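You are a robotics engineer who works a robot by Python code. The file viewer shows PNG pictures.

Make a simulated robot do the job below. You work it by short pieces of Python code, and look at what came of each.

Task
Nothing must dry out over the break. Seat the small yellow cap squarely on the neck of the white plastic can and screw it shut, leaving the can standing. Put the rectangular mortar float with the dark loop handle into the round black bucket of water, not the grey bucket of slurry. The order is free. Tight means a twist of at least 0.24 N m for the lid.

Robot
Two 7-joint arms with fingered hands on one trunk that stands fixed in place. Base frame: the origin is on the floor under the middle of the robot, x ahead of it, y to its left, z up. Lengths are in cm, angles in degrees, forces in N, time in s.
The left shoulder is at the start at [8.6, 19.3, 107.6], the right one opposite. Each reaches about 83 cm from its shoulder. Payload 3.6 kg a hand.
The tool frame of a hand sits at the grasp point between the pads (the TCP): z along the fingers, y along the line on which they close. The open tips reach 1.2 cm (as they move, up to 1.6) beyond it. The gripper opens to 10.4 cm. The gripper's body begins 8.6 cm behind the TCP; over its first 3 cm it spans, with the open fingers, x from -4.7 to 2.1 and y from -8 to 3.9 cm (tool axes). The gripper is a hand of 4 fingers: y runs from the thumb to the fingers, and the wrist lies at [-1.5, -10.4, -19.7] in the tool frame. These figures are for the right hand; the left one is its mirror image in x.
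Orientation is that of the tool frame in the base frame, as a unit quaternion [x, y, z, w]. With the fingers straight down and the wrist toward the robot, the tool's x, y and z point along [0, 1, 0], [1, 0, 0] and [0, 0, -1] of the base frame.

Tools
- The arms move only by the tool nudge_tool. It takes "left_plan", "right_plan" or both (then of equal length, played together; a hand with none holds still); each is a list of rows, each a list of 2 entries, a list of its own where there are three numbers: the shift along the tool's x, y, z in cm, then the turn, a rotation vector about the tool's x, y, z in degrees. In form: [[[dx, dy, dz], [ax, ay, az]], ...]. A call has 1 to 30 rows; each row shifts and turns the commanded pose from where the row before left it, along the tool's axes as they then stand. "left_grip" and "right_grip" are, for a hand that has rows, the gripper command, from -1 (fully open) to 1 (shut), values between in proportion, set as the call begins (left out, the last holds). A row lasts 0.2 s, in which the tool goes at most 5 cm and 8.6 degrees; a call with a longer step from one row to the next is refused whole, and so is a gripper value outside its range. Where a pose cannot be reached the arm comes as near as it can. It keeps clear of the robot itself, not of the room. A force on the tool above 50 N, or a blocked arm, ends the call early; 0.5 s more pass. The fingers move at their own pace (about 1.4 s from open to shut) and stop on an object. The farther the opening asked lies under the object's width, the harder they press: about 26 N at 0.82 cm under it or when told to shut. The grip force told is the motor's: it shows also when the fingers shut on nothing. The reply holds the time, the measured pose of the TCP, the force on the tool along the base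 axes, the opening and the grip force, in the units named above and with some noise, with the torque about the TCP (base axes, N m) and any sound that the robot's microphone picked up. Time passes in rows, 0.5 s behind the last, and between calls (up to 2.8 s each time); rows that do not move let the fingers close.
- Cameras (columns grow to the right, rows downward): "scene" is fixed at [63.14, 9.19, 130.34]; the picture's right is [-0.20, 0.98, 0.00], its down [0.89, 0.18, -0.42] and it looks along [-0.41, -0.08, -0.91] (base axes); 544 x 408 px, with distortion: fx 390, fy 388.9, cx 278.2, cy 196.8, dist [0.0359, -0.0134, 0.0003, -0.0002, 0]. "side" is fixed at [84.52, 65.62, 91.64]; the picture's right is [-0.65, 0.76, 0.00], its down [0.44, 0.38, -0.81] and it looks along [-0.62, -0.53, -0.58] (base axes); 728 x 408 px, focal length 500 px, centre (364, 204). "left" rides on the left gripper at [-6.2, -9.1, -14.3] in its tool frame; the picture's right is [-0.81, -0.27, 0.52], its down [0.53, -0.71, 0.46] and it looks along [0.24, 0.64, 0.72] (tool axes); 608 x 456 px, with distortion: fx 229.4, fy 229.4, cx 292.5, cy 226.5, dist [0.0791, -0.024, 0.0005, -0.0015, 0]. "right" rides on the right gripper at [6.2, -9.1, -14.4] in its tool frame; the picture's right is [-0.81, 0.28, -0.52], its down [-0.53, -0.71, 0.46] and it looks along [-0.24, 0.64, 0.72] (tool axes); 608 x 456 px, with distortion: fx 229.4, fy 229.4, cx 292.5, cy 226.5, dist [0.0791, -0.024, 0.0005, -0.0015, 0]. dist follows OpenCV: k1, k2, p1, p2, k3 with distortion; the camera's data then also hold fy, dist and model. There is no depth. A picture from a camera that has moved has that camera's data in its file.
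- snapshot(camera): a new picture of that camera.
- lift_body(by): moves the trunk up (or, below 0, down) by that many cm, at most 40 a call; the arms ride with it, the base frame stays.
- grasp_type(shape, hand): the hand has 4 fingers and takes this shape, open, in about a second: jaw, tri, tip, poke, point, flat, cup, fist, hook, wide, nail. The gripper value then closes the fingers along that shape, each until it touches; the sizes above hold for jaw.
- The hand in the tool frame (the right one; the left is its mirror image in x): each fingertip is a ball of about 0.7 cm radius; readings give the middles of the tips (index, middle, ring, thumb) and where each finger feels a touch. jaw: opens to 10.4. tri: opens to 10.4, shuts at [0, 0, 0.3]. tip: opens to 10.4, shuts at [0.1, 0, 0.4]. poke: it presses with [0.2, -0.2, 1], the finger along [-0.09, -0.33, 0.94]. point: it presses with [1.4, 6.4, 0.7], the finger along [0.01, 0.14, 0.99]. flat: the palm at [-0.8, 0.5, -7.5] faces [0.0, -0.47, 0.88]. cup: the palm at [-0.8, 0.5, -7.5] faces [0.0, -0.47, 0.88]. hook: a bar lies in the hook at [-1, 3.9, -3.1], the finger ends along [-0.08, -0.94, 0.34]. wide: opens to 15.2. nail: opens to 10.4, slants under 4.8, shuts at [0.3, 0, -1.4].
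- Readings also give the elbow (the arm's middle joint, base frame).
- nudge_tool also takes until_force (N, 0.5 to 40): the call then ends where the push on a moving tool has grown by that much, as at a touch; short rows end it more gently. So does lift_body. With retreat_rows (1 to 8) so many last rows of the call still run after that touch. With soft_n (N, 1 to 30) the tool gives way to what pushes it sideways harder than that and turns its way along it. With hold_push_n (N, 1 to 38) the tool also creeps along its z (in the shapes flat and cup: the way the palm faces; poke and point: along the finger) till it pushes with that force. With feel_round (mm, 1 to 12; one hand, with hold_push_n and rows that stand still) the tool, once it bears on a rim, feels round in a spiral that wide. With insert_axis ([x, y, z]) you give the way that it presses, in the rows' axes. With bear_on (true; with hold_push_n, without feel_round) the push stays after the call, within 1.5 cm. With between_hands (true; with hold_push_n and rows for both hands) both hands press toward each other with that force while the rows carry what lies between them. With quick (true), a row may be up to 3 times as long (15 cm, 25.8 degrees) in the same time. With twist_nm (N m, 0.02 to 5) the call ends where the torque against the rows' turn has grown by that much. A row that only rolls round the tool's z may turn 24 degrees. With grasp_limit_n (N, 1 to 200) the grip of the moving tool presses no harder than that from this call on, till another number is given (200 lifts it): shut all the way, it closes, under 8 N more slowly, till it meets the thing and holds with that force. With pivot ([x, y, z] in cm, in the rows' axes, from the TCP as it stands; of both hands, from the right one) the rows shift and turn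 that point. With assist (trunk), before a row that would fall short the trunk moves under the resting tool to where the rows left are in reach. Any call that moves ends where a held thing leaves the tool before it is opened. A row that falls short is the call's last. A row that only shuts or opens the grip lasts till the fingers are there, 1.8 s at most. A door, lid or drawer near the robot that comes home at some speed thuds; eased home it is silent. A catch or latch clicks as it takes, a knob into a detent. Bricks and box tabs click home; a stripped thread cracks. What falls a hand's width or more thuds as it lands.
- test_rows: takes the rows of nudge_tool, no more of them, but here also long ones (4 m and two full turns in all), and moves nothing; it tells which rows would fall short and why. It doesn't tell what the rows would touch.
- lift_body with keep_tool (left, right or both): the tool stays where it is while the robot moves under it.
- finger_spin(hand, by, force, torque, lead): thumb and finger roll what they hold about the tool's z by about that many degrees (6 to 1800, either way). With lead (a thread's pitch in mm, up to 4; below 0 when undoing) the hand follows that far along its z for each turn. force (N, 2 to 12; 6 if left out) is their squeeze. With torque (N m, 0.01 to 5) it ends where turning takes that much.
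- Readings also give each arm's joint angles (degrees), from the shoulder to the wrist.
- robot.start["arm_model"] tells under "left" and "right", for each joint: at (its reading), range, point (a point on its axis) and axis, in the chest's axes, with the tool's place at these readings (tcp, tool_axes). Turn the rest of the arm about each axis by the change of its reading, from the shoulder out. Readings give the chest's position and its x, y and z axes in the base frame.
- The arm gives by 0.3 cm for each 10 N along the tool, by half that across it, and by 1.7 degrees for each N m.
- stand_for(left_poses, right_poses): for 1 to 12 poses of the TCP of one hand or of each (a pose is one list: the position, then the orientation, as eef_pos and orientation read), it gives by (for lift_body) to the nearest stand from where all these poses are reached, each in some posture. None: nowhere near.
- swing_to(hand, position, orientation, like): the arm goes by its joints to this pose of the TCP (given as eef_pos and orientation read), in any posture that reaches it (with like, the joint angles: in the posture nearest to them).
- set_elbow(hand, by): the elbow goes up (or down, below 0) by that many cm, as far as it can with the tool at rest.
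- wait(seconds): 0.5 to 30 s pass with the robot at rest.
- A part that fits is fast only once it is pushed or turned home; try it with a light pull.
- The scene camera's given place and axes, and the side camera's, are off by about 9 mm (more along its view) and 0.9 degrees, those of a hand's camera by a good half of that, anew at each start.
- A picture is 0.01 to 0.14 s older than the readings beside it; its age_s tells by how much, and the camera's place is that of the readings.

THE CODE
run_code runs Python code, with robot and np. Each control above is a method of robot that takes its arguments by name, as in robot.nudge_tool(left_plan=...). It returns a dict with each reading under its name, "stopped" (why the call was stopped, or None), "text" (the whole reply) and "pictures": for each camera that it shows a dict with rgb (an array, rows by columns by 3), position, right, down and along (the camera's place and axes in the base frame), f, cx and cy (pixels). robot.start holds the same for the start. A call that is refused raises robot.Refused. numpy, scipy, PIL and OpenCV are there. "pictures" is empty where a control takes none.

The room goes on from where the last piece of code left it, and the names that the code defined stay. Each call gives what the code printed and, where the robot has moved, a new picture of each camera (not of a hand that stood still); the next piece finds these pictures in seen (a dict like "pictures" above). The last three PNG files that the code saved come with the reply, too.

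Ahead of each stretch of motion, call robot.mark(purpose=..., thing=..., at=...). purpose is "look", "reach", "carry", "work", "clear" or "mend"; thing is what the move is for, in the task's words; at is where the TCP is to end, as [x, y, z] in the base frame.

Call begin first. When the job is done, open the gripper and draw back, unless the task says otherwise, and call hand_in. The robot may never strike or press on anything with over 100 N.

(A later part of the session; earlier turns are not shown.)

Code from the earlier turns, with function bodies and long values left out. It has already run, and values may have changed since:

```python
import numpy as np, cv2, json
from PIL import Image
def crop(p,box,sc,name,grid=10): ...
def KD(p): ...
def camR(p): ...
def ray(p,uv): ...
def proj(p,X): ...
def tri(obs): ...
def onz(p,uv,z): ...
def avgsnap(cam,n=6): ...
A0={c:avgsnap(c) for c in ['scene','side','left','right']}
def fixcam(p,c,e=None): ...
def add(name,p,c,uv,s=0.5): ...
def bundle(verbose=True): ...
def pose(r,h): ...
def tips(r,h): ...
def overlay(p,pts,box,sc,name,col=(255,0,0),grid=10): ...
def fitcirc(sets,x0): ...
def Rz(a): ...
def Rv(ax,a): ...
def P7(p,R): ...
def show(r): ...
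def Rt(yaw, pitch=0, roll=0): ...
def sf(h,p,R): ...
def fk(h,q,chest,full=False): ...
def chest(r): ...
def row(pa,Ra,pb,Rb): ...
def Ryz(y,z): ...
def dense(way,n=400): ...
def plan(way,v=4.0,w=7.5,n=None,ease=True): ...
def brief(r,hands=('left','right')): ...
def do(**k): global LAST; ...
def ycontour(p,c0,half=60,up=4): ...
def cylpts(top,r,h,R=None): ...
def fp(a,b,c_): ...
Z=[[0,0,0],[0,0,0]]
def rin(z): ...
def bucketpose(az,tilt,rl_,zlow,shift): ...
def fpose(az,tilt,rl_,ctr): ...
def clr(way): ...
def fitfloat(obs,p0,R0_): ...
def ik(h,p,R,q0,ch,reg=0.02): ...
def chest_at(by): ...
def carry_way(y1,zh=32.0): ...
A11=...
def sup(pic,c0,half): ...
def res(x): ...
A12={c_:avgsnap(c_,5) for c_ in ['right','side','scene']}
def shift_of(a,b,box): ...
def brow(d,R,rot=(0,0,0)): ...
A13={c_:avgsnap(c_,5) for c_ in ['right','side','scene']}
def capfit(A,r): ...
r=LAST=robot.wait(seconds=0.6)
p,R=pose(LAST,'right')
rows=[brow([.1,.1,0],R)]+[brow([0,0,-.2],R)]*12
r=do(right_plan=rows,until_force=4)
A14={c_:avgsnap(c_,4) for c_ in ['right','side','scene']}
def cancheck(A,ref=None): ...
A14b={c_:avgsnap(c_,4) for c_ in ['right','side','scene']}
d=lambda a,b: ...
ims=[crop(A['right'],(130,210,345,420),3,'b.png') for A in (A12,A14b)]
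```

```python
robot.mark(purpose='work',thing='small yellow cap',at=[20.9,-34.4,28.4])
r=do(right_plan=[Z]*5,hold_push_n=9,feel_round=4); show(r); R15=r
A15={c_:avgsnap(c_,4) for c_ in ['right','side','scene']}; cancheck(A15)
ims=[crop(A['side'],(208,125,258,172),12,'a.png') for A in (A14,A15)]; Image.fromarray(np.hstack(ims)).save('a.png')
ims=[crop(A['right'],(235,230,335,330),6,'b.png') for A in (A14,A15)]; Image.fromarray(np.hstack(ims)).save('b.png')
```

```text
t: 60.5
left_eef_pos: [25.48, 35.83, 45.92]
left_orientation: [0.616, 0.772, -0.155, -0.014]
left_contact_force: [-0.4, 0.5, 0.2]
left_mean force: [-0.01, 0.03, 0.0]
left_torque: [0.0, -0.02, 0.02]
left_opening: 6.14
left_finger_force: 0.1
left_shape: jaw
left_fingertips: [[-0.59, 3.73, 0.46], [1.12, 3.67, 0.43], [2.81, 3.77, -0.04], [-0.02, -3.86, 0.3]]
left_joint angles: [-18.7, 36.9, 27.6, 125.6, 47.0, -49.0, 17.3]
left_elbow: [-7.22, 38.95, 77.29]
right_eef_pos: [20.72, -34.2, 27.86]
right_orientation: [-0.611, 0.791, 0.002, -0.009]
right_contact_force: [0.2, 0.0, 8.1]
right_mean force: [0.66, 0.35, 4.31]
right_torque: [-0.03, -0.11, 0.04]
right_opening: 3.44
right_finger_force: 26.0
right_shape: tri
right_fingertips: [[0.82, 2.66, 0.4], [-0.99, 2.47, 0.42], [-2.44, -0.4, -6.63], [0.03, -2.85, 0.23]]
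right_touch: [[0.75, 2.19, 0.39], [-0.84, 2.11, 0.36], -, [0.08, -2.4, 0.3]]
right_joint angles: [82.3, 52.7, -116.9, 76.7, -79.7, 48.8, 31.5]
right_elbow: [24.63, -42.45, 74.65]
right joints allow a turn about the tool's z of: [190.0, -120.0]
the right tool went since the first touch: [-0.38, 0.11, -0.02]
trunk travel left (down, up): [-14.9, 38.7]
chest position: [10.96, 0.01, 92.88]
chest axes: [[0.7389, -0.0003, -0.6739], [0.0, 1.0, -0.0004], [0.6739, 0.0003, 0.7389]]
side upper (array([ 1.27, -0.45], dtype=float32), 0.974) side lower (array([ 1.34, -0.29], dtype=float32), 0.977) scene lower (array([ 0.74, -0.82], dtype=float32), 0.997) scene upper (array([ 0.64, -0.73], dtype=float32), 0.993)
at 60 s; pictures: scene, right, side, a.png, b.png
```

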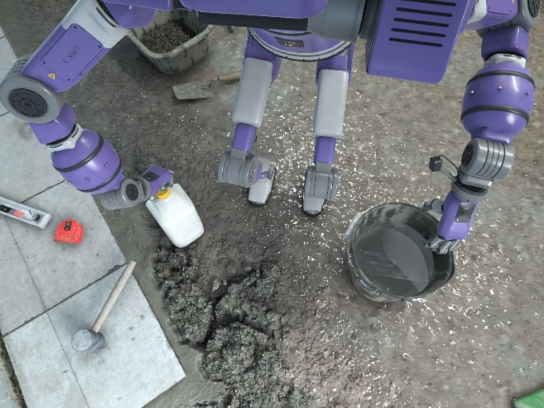

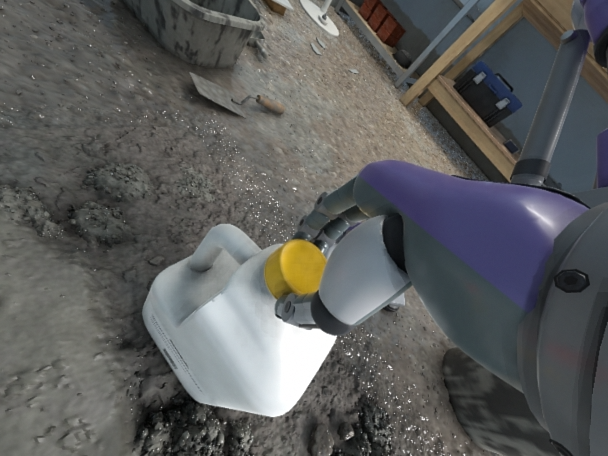

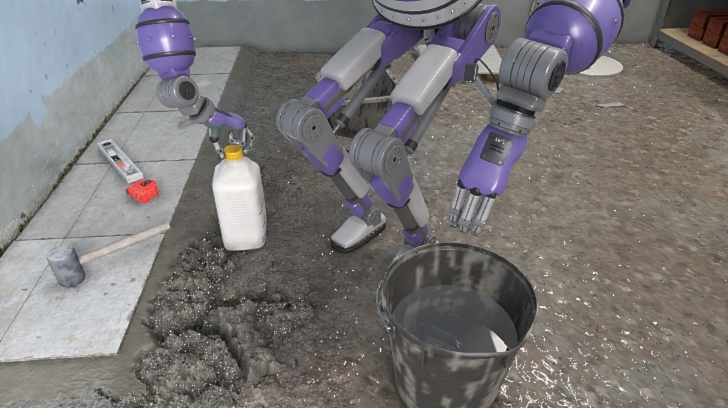

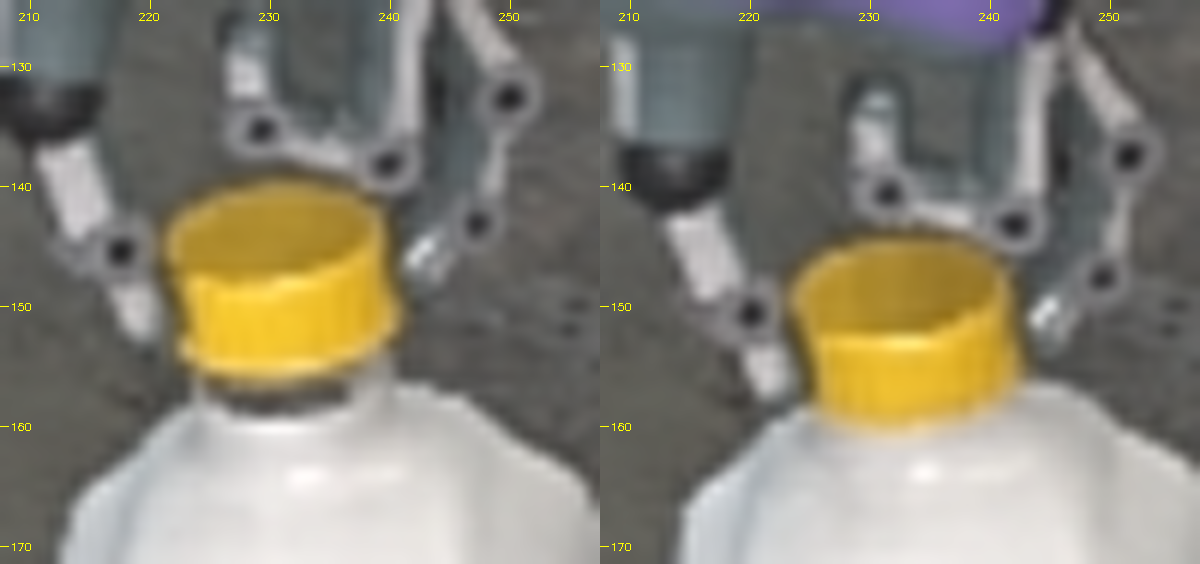

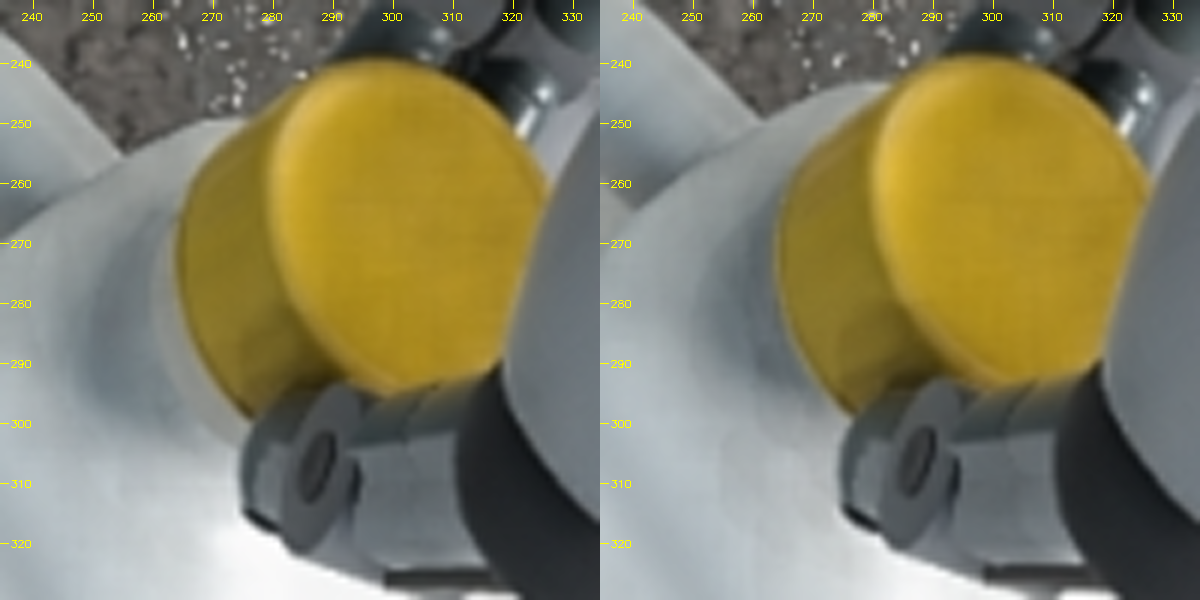

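```python
def spin(a): return [[0,0,0],[0,0,float(a)]]
show(robot.test_rows(right_plan=[spin(15)]*26))
def yawof(r):
    p,R=pose(r,'right'); y=R.apply([0,1,0]); return np.degrees(np.arctan2(y[1],y[0]))
robot.mark(purpose='work',thing='small yellow cap',at=[20.7,-34.2,27.6])
r=do(right_plan=[spin(4),spin(7)]+[spin(10)]*17,hold_push_n=10,twist_nm=0.16); show(r); R16=r; print('yaw',yawof(r))
A16={c_:avgsnap(c_,4) for c_ in ['right','side','scene']}; cancheck(A16,A15)
ims=[crop(A['side'],(200,125,275,260),6,'a.png') for A in (A15,A16)]; Image.fromarray(np.hstack(ims)).save('a.png')
```

```text
every row is in reach
right fingertips at the last pose, as now bent (base frame): [[18.3, -32.9, 27.2], [19.6, -31.7, 27.2], [22.9, -32.6, 34.1], [22.6, -36.2, 27.2]]
t: 64.8
left_eef_pos: [25.48, 35.82, 45.93]
left_orientation: [0.616, 0.772, -0.155, -0.014]
left_contact_force: [0.2, -0.3, 0.0]
left_torque: [0.02, -0.02, -0.05]
left_opening: 6.14
left_finger_force: 0.0
left_shape: jaw
left_fingertips: [[-0.59, 3.73, 0.46], [1.12, 3.67, 0.43], [2.81, 3.77, -0.04], [-0.02, -3.86, 0.3]]
left_joint angles: [-18.7, 36.8, 27.7, 125.7, 46.9, -49.0, 17.3]
left_elbow: [-7.22, 38.95, 77.29]
right_eef_pos: [20.7, -34.23, 27.55]
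right_orientation: [0.795, 0.607, -0.008, -0.003]
right_contact_force: [-0.6, -0.8, 7.9]
right_torque: [-0.04, -0.09, 0.04]
right_opening: 3.42
right_finger_force: 25.8
right_shape: tri
right_fingertips: [[0.79, 2.58, 0.46], [-0.96, 2.39, 0.41], [-2.44, -0.4, -6.63], [-0.12, -2.82, 0.3]]
right_touch: [[0.72, 2.26, 0.37], [-0.78, 2.2, 0.47], -, [-0.17, -2.33, 0.42]]
right_joint angles: [-4.9, 12.9, 11.5, 91.3, 20.1, -11.4, 3.5]
right_elbow: [-7.89, -26.65, 69.01]
right joints allow a turn about the tool's z of: [10.0, -300.0]
trunk travel left (down, up): [-14.9, 38.7]
chest position: [10.96, -0.01, 92.87]
chest axes: [[0.7389, -0.0001, -0.6739], [0.0, 1.0, -0.0001], [0.6739, 0.0001, 0.7389]]
yaw -15.27870145961851
side upper (array([-0.22,  0.09], dtype=float32), 0.958) side lower (array([-0.17, -0.18], dtype=float32), 0.982) scene lower (array([-0.57, -0.23], dtype=float32), 0.983) scene upper (array([-0.04,  0.21], dtype=float32), 0.957)
at 65 s; pictures: scene, right, side, a.png
```

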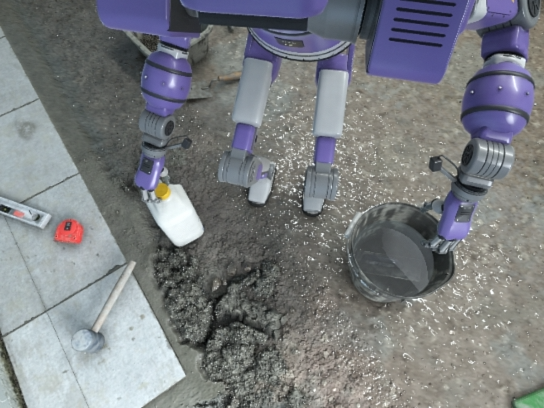

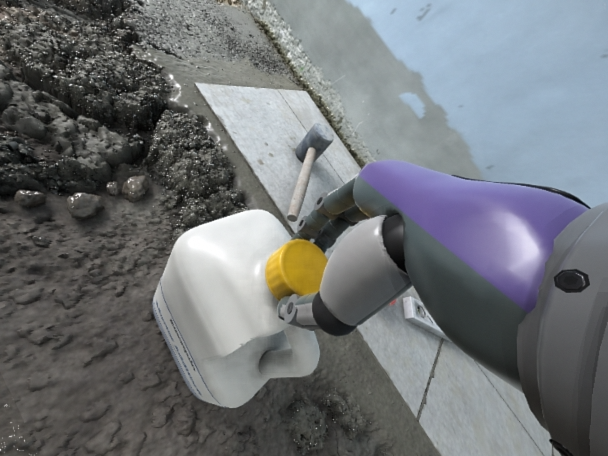

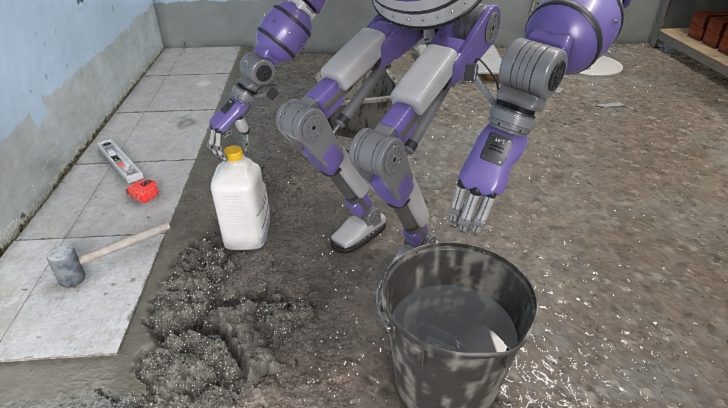

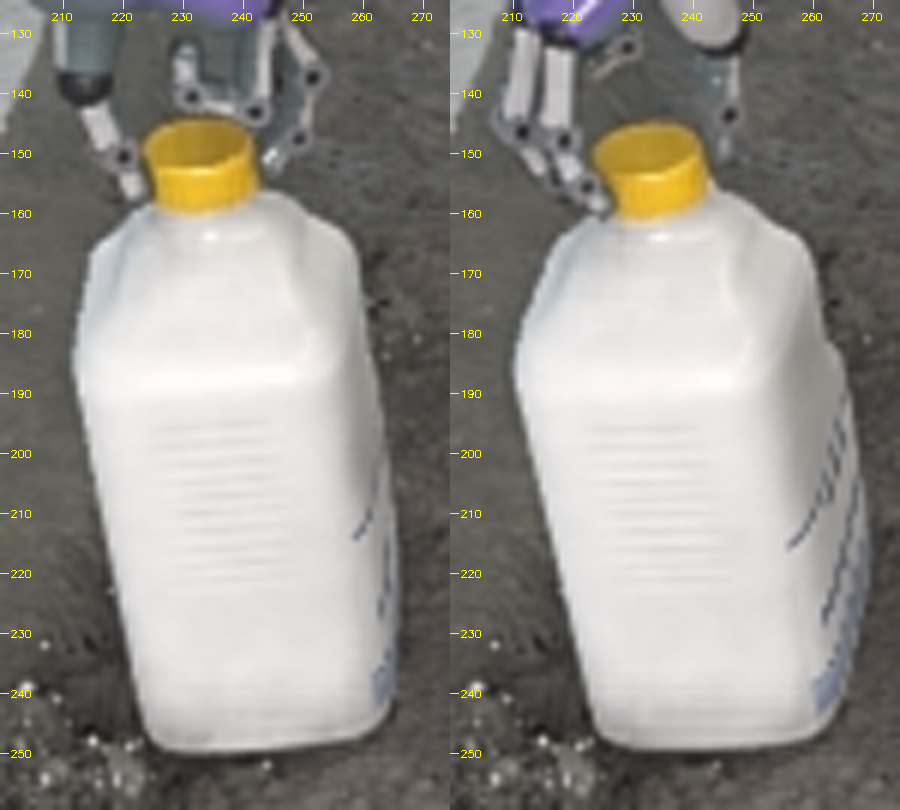

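```python
t=robot.test_rows(right_plan=[spin(7)]*28); show(t)
if 'every row' in t['text']:
    robot.mark(purpose='work',thing='small yellow cap',at=[20.7,-34.2,27.3])
    r=do(right_plan=[Z,Z,spin(3)]+[spin(6)]*14,hold_push_n=17,twist_nm=0.16); show(r); R17=r; print('yaw',yawof(r))
    A17={c_:avgsnap(c_,4) for c_ in ['right','side','scene']}; cancheck(A17,A16)
    ims=[crop(A['side'],(200,125,275,260),6,'a.png') for A in (A16,A17)]; Image.fromarray(np.hstack(ims)).save('a.png')
```

```text
every row is in reach
right fingertips at the last pose, as now bent (base frame): [[18.1, -33.5, 26.9], [19.1, -32.1, 26.9], [22.5, -32.2, 33.8], [23.1, -35.6, 26.9]]
t: 66.8
left_eef_pos: [25.48, 35.82, 45.92]
left_orientation: [0.616, 0.772, -0.155, -0.014]
left_contact_force: [-0.1, 0.2, 0.5]
left_torque: [-0.01, -0.02, -0.03]
left_opening: 6.14
left_finger_force: 0.1
left_shape: jaw
left_fingertips: [[-0.59, 3.73, 0.46], [1.12, 3.67, 0.43], [2.81, 3.77, -0.04], [-0.02, -3.86, 0.3]]
left_joint angles: [-18.8, 36.8, 27.7, 125.7, 46.9, -49.0, 17.3]
left_elbow: [-7.22, 38.95, 77.29]
right_eef_pos: [20.94, -34.31, 27.63]
right_orientation: [0.872, 0.489, -0.01, 0.0]
right_contact_force: [0.6, 2.0, 3.1]
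right_torque: [0.0, 0.01, 0.01]
right_opening: 3.49
right_finger_force: 26.3
right_shape: tri
right_fingertips: [[0.89, 2.37, 0.35], [-0.91, 2.4, 0.36], [-2.44, -0.4, -6.63], [-0.12, -2.82, 0.3]]
right_touch: [[0.87, 2.18, 0.31], [-0.67, 2.13, 0.59], -, [-0.03, -2.37, 0.33]]
right_joint angles: [-0.1, -3.7, 23.9, 93.4, 11.8, -17.3, 4.8]
right_elbow: [-6.86, -18.4, 66.83]
right joints allow a turn about the tool's z of: [0.0, -310.0]
the right forearm leant on something, up to 45 N
trunk travel left (down, up): [-14.9, 38.7]
chest position: [10.97, 0.0, 92.86]
chest axes: [[0.7387, -0.0002, -0.674], [0.0, 1.0, -0.0002], [0.674, 0.0002, 0.7387]]
hardest press of base, trunk or arm so far: 42 N
stops so far: 1
stopped in row 6 (right hand): the arm was blocked (forearm on the robot's body); the commanded pose is now the measured one
yaw -31.43923371052738
side upper (array([-0.59,  0.05], dtype=float32), 0.994) side lower (array([-0.51,  0.19], dtype=float32), 0.993) scene lower (array([-0.34,  0.39], dtype=float32), 0.993) scene upper (array([-0.36,  0.23], dtype=float32), 0.964)
at 67 s; hardest press of base, trunk or arm so far: 42 N; pictures: scene, right, side, a.png
```

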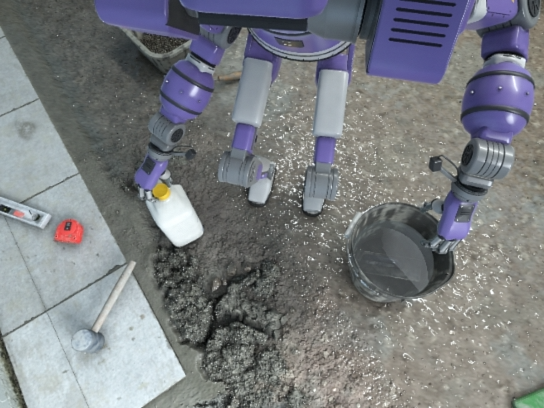

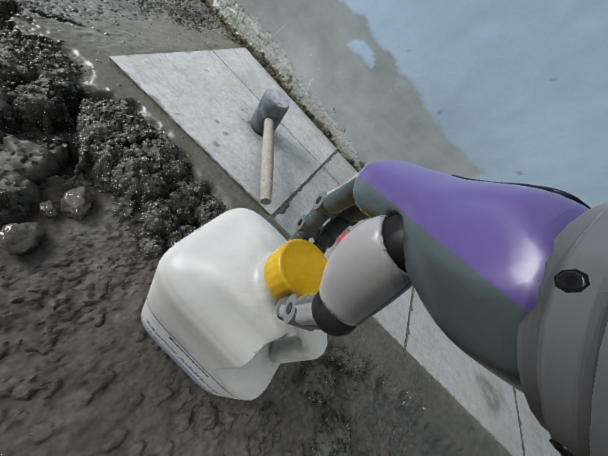

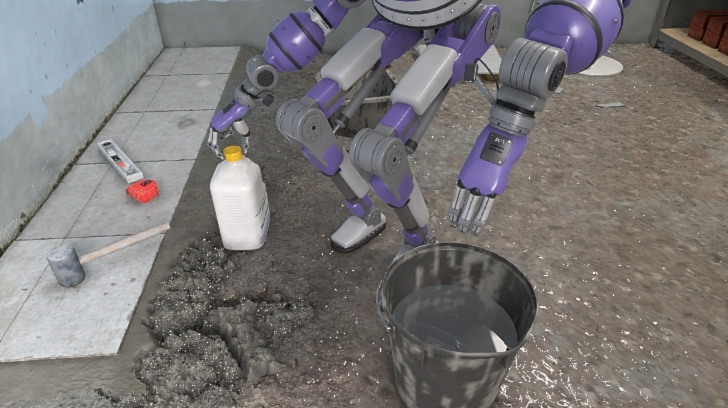

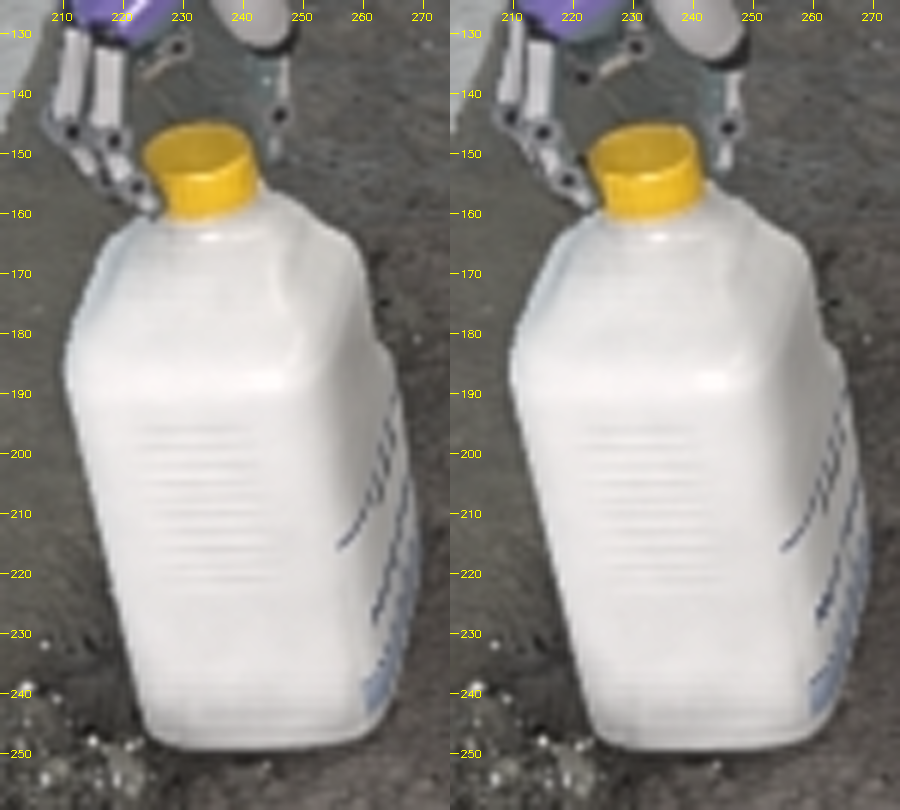

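```python
p,R=pose(LAST,'right'); y0=yawof(LAST)
r1=row(p,R,np.array([20.88,-34.25,27.65]),Rt(y0+4))
back=[-8]+[-12]*17+[-8,-4]
rows=[Z,r1]+[spin(a_) for a_ in back]; print(y0+4-sum(back),len(rows))
t=robot.test_rows(right_plan=rows); show(t)
if 'every row' in t['text']:
    robot.mark(purpose='mend',thing='small yellow cap',at=[20.88,-34.25,27.65])
    r=do(right_plan=rows,right_grip=-0.36); show(r); R18=r; print('yaw',yawof(r))
    A18={c_:avgsnap(c_,5) for c_ in ['right','side','scene']}; cancheck(A18,A17)
    ims=[crop(A['side'],(200,125,275,260),6,'a.png') for A in (A17,A18)]; Image.fromarray(np.hstack(ims)).save('a.png')
    p,R=pose(r,'right')
    overlay(fixcam(A18['right'],'right'),cylpts(p+R.apply([0,0,-.6]),2.35,2.1)[::2],(230,205,350,345),7,'b.png')
```

```text
196.5607662894726 22
every row is in reach
right fingertips at the last pose, as now bent (base frame): [[18.6, -35.9, 27.2], [18.1, -34.2, 27.2], [20.3, -31.8, 34.1], [23.3, -33.5, 27.2]]
t: 72.7
left_eef_pos: [25.5, 35.82, 45.92]
left_orientation: [0.616, 0.772, -0.155, -0.014]
left_contact_force: [0.8, 0.5, 0.6]
left_torque: [-0.01, -0.04, -0.01]
left_opening: 6.14
left_finger_force: 0.0
left_shape: jaw
left_fingertips: [[-0.59, 3.73, 0.46], [1.12, 3.67, 0.43], [2.81, 3.77, -0.04], [-0.02, -3.86, 0.3]]
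left_joint angles: [-18.7, 36.9, 27.6, 125.6, 46.9, -49.0, 17.3]
left_elbow: [-7.22, 38.95, 77.29]
right_eef_pos: [20.66, -34.35, 27.46]
right_orientation: [0.803, -0.596, 0.0, 0.001]
right_contact_force: [-0.6, -0.2, -0.2]
right_torque: [-0.05, 0.0, 0.01]
right_opening: 7.02
right_finger_force: 0.0
right_shape: tri
right_fingertips: [[0.74, 4.2, 0.4], [-0.87, 4.19, 0.35], [-2.57, -0.61, -5.53], [0.06, -4.41, 0.23]]
right_joint angles: [84.2, 48.3, -121.5, 82.6, -104.0, 55.4, 30.8]
right_elbow: [26.18, -40.87, 73.88]
right joints allow a turn about the tool's z of: [220.0, -80.0]
the right forearm leant on something, up to 14 N
trunk travel left (down, up): [-14.9, 38.7]
chest position: [10.98, -0.01, 92.9]
chest axes: [[0.7389, -0.0001, -0.6738], [0.0, 1.0, -0.0001], [0.6738, 0.0, 0.7389]]
hardest press of base, trunk or arm so far: 42 N
stops so far: 1
yaw -163.1668971105528
side upper (array([0.38, 0.2 ], dtype=float32), 0.979) side lower (array([ 0.08, -0.  ], dtype=float32), 0.999) scene lower (array([ 0.04, -0.05], dtype=float32), 0.999) scene upper (array([ 0.25, -0.16], dtype=float32), 0.995)
at 73 s; hardest press of base, trunk or arm so far: 42 N; pictures: scene, right, side, a.png, b.png
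```

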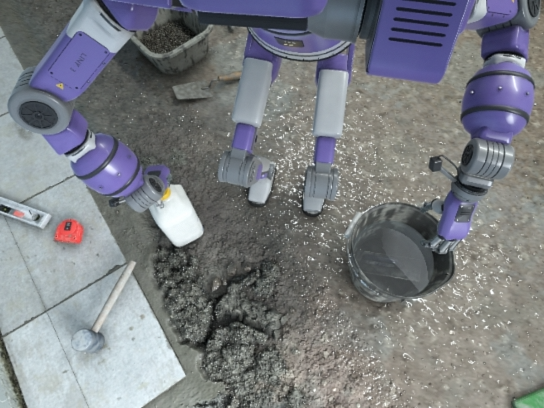

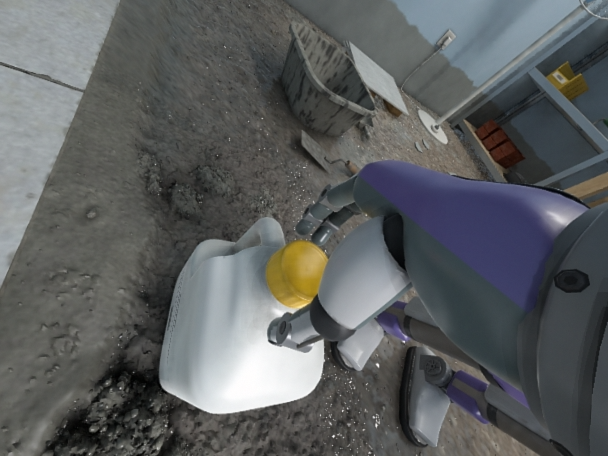

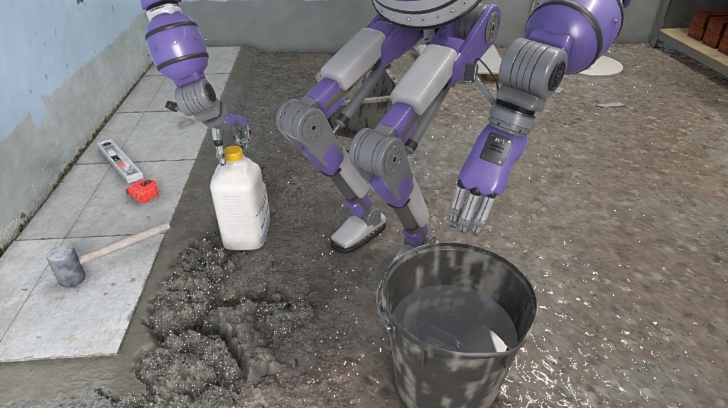

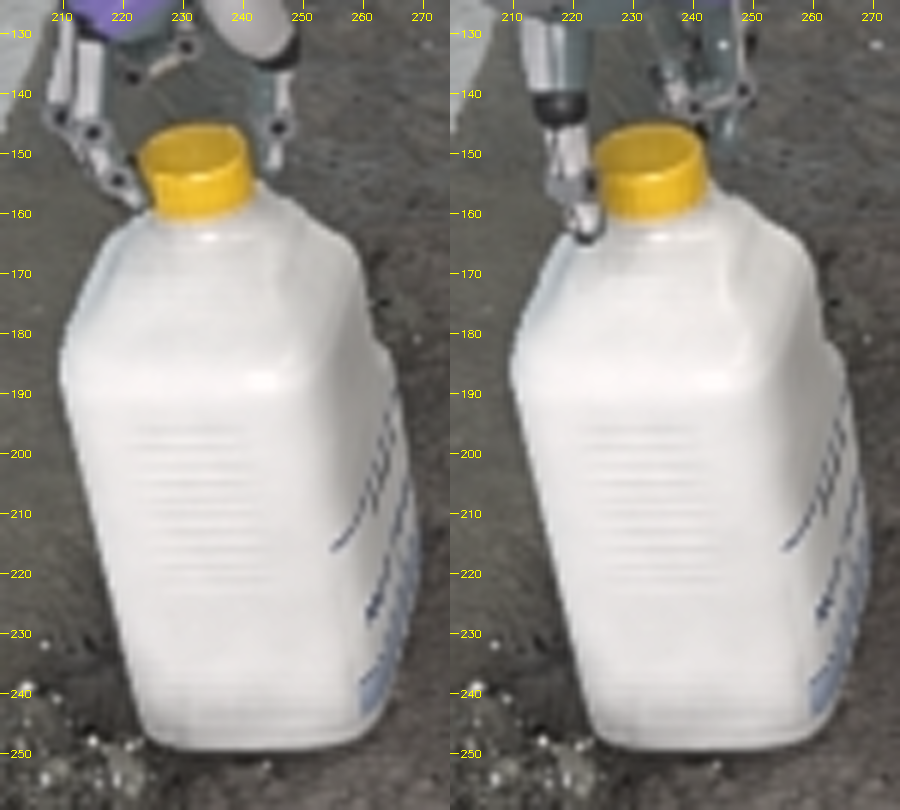

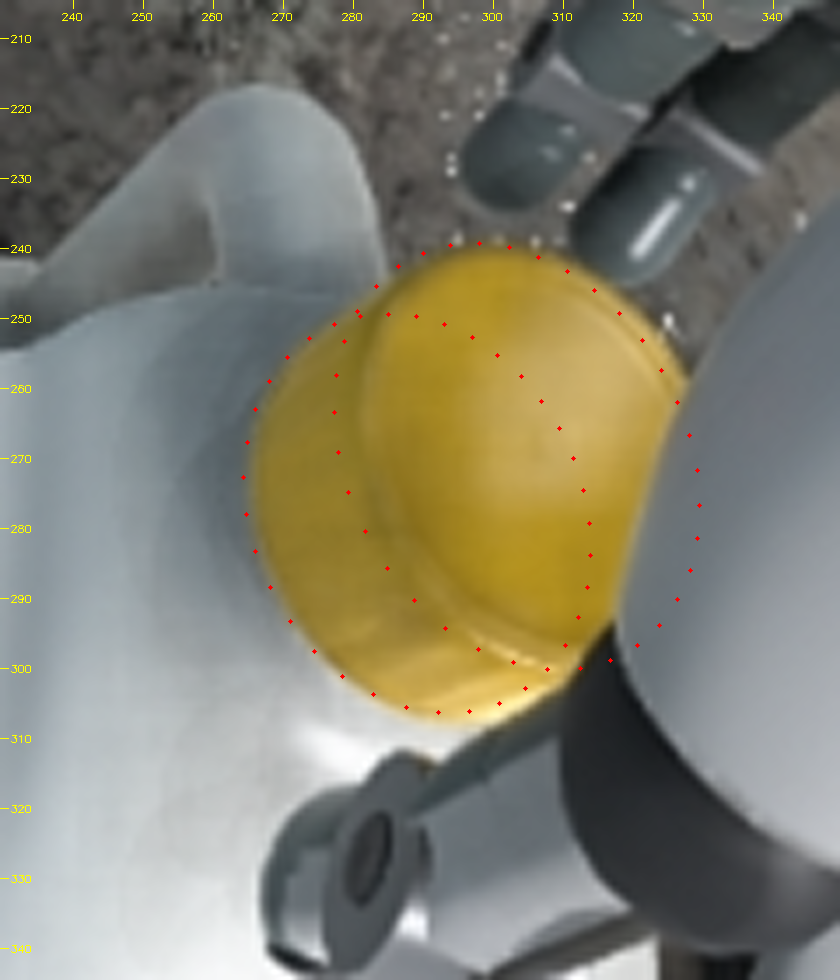

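```python
robot.mark(purpose='work',thing='small yellow cap',at=[20.7,-34.3,27.4])
r=do(right_plan=[[[0,-.05,-.08],[0,0,0]],Z,Z],right_grip=1); brief(r,['right']); print(r['right_touch'])
if r['right_finger_force']>15 and r['stopped'] is None:
    r=do(right_plan=[Z,Z,Z,spin(3)]+[spin(6)]*13,hold_push_n=16,twist_nm=0.16); show(r); R19=r; print('yaw',yawof(r))
A19={c_:avgsnap(c_,4) for c_ in ['right','side','scene']}; cancheck(A19,A18)
ims=[crop(A['side'],(200,125,275,260),6,'a.png') for A in (A18,A19)]; Image.fromarray(np.hstack(ims)).save('a.png')
```

```text
t 74.9 stopped None
right [20.64, -34.36, 27.45] [0.8, -0.6, 0.0, 0.0] F [-0.5, -0.4, -0.2] T [-0.02, 0.02, -0.02] open 3.54 ff 26.0 q [84.1, 48.4, -121.4, 82.5, -103.8, 55.3, 30.7]
[[0.84, 2.14, 0.48], [-0.85, 2.06, 0.39], None, [0.02, -2.5, 0.26]]
t: 78.7
left_eef_pos: [25.49, 35.82, 45.93]
left_orientation: [0.616, 0.772, -0.155, -0.014]
left_contact_force: [-0.5, 0.0, 0.5]
left_torque: [-0.01, 0.0, 0.02]
left_opening: 6.14
left_finger_force: 0.3
left_shape: jaw
left_fingertips: [[-0.59, 3.73, 0.46], [1.12, 3.67, 0.43], [2.81, 3.77, -0.04], [-0.02, -3.86, 0.3]]
left_joint angles: [-18.7, 36.9, 27.6, 125.6, 46.9, -49.0, 17.3]
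left_elbow: [-7.22, 38.95, 77.29]
right_eef_pos: [20.62, -34.28, 27.31]
right_orientation: [-0.324, 0.946, -0.001, -0.001]
right_contact_force: [-0.8, 0.2, 2.8]
right_torque: [-0.02, -0.01, 0.2]
right_opening: 3.55
right_finger_force: 25.8
right_shape: tri
right_fingertips: [[0.83, 2.46, 0.41], [-0.88, 2.58, 0.35], [-2.62, -0.39, -6.55], [-0.16, -2.82, 0.28]]
right_touch: [[0.64, 2.08, 0.35], [-0.79, 2.22, 0.37], -, [-0.17, -2.43, 0.26]]
right_joint angles: [66.6, 59.2, -97.4, 71.1, -56.6, 42.4, 31.5]
right_elbow: [19.51, -44.61, 74.62]
right joints allow a turn about the tool's z of: [150.0, -150.0]
trunk travel left (down, up): [-15.0, 38.6]
chest position: [10.95, 0.0, 92.89]
chest axes: [[0.739, -0.0002, -0.6737], [0.0, 1.0, -0.0003], [0.6737, 0.0002, 0.739]]
hardest press of base, trunk or arm so far: 42 N
stops so far: 1
stopped in row 16 (right hand): the torque grew by the amount asked; the commanded pose is now the measured one
yaw 127.8122125343337
side upper (array([-0.23, -0.1 ], dtype=float32), 0.988) side lower (array([-0.23,  0.21], dtype=float32), 0.995) scene lower (array([-0.1 ,  0.29], dtype=float32), 0.997) scene upper (array([1.81, 3.2 ], dtype=float32), 0.906)
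at 79 s; hardest press of base, trunk or arm so far: 42 N; pictures: scene, right, side, a.png
```

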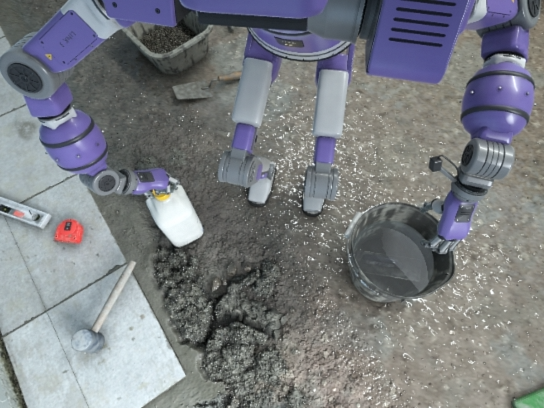

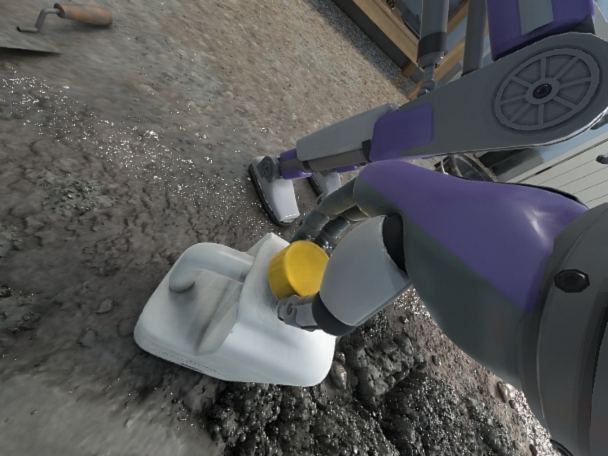

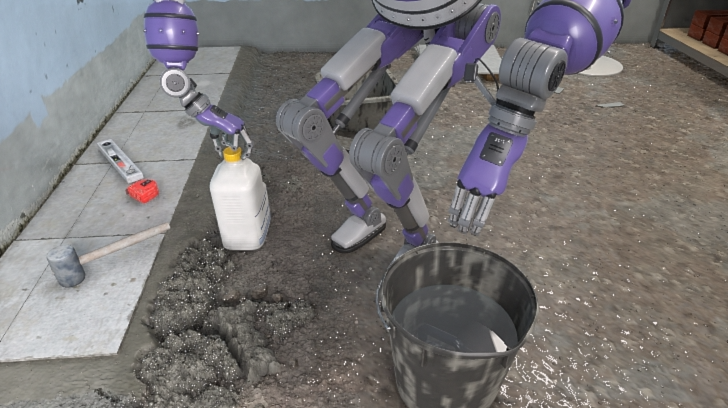

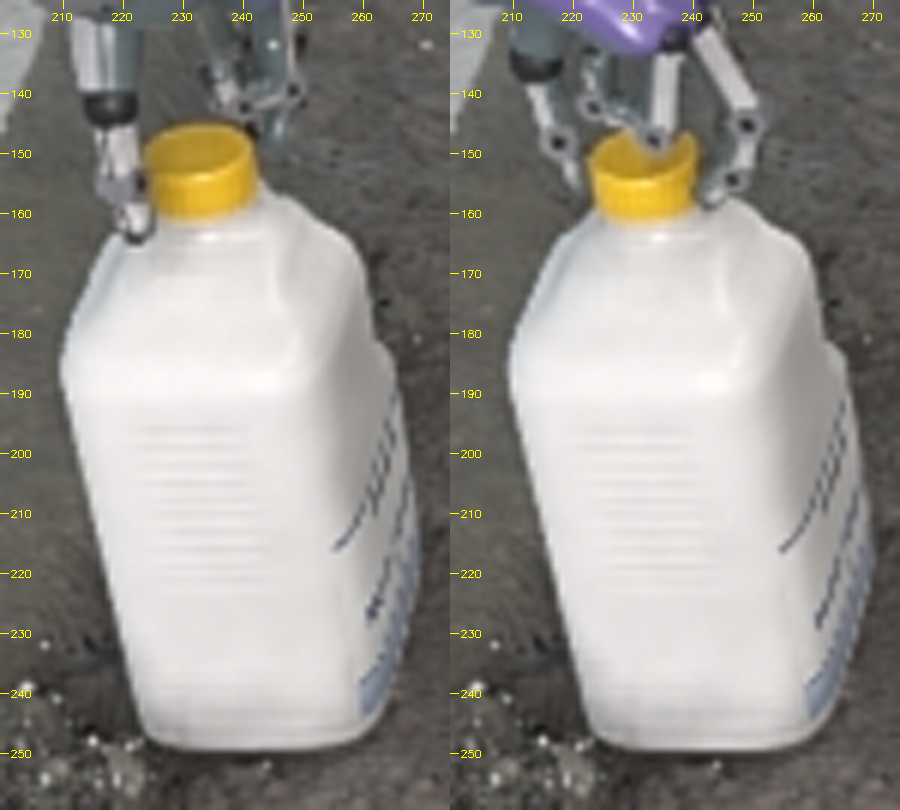

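```python
robot.mark(purpose='work',thing='small yellow cap',at=[20.62,-34.28,27.25])
r=do(right_plan=[Z,Z,Z]+[spin(1.5)]*14,hold_push_n=18,twist_nm=0.14); show(r); R20=r; print('yaw',yawof(r))
A20={c_:avgsnap(c_,4) for c_ in ['right','side','scene']}; cancheck(A20,A19)
ims=[crop(A['side'],(200,125,275,260),6,'a.png') for A in (A19,A20)]; Image.fromarray(np.hstack(ims)).save('a.png')
ims=[crop(A['right'],(245,220,345,340),6,'b.png') for A in (A19,A20)]; Image.fromarray(np.hstack(ims)).save('b.png')
```

```text
t: 83.7
left_eef_pos: [25.47, 35.84, 45.91]
left_orientation: [0.616, 0.772, -0.155, -0.014]
left_contact_force: [0.5, -0.3, -0.6]
left_torque: [0.02, -0.01, -0.03]
left_opening: 6.14
left_finger_force: 0.0
left_shape: jaw
left_fingertips: [[-0.59, 3.73, 0.46], [1.12, 3.67, 0.43], [2.81, 3.77, -0.04], [-0.02, -3.86, 0.3]]
left_joint angles: [-18.7, 36.9, 27.6, 125.6, 46.9, -49.0, 17.3]
left_elbow: [-7.22, 38.95, 77.29]
right_eef_pos: [20.41, -34.27, 27.36]
right_orientation: [-0.151, 0.989, 0.002, -0.003]
right_contact_force: [-3.2, -0.7, 16.2]
right_torque: [0.13, -0.03, 0.3]
right_opening: 3.56
right_finger_force: 26.1
right_shape: tri
right_fingertips: [[0.87, 2.31, 0.3], [-0.84, 2.72, 0.37], [-2.62, -0.39, -6.55], [-0.86, -2.76, 0.21]]
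right_touch: [[0.76, 1.88, 0.28], [-0.81, 2.26, 0.35], -, [-0.92, -2.42, 0.22]]
right_joint angles: [58.0, 61.2, -89.2, 69.5, -41.2, 38.0, 30.9]
right_elbow: [16.86, -45.38, 74.64]
right joints allow a turn about the tool's z of: [130.0, -180.0]
trunk travel left (down, up): [-15.0, 38.6]
chest position: [10.93, 0.03, 92.91]
chest axes: [[0.7392, -0.0004, -0.6735], [0.0, 1.0, -0.0005], [0.6735, 0.0004, 0.7392]]
hardest press of base, trunk or arm so far: 42 N
stops so far: 1
yaw 107.36096015013665
side upper (array([-0.37,  0.01], dtype=float32), 0.981) side lower (array([-0.29,  0.3 ], dtype=float32), 0.987) scene lower (array([-0.12,  0.43], dtype=float32), 0.993) scene upper (array([2.18, 3.17], dtype=float32), 0.881)
at 84 s; hardest press of base, trunk or arm so far: 42 N; pictures: scene, right, side, a.png, b.png
```

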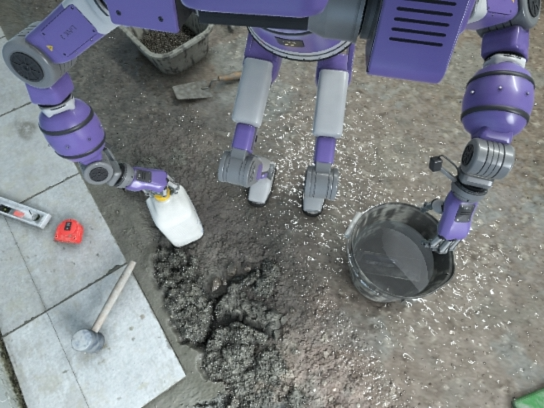

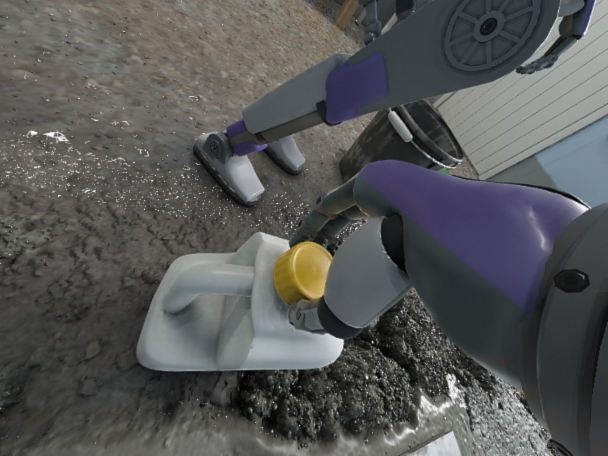

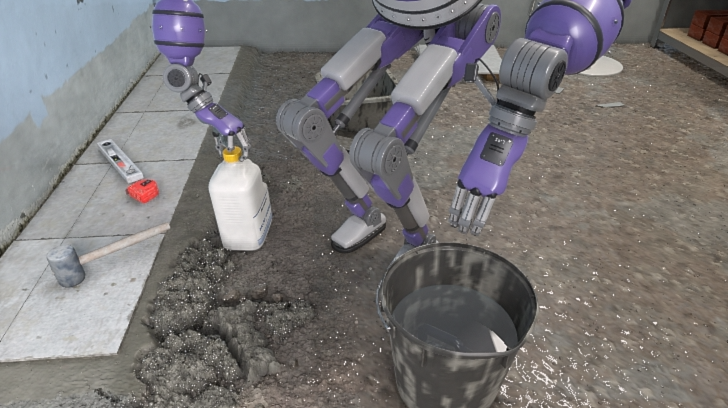

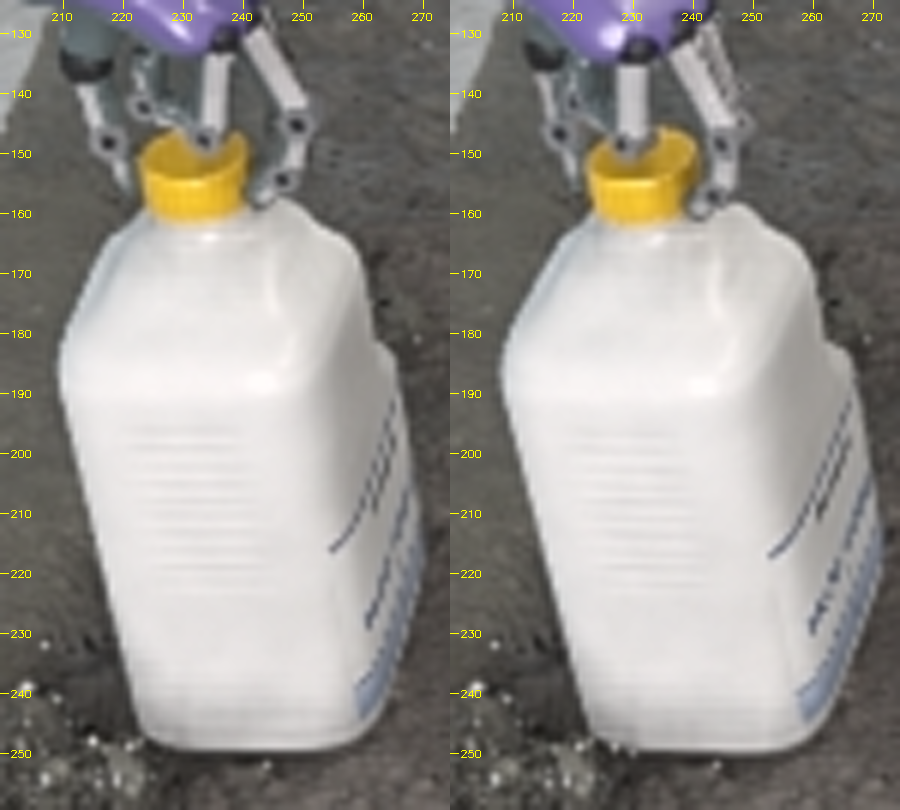

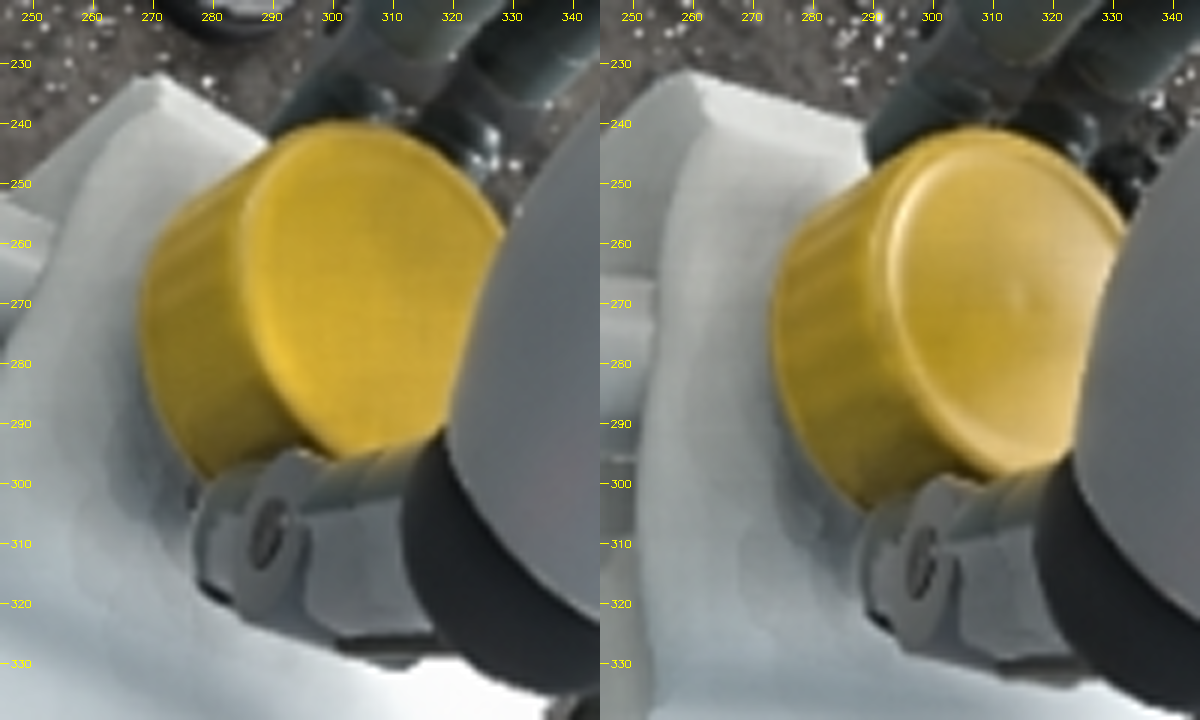

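```python
for i in range(3):
    r=LAST=robot.wait(seconds=0.5); print(r['t'],r['right_torque'],r['right_contact_force'],r.get('right_mean force'),r['right_fingertips'],r['right_eef_pos'])
A21={c_:avgsnap(c_,3) for c_ in ['right','side','scene']}; cancheck(A21,A20)
pr_=fixcam(A21['right'],'right')
crop(pr_,(120,215,360,390),5,'a.png')
a_,b_=onz(pr_,(261,232.5),21.9),onz(pr_,(243,368),21.9); print(a_,b_,np.degrees(np.arctan2(*(a_-b_)[1::-1])),np.degrees(np.arctan2(-32.2+39.89,15.28-23.78)))
```

```text
84.2 [0.12, -0.01, 0.33] [-2.7, -0.1, 17.9] [-3.28, -0.39, 17.43] [[0.87, 2.31, 0.3], [-0.84, 2.72, 0.37], [-2.62, -0.39, -6.55], [-0.86, -2.76, 0.21]] [20.37, -34.22, 27.33]
84.7 [0.12, -0.01, 0.25] [-2.0, -0.6, 17.7] [-3.06, -0.19, 17.46] [[0.87, 2.31, 0.3], [-0.84, 2.72, 0.37], [-2.62, -0.39, -6.55], [-0.86, -2.76, 0.21]] [20.36, -34.22, 27.33]
85.2 [0.13, -0.01, 0.29] [-3.2, -0.3, 17.7] [-2.7, -0.35, 17.88] [[0.87, 2.31, 0.3], [-0.84, 2.72, 0.37], [-2.62, -0.39, -6.55], [-0.86, -2.76, 0.21]] [20.37, -34.22, 27.33]
side upper (array([0.03, 0.04], dtype=float32), 0.999) side lower (array([0.01, 0.01], dtype=float32), 1.0) scene lower (array([0.01, 0.  ], dtype=float32), 1.0) scene upper (array([ 0.14, -0.02], dtype=float32), 0.998)
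[ 16.07 -30.5   21.9 ] [ 22.71 -40.22  21.9 ] 124.34892400065422 137.8641702912513
at 85 s; hardest press of base, trunk or arm so far: 42 N; pictures: scene, side, a.png
```

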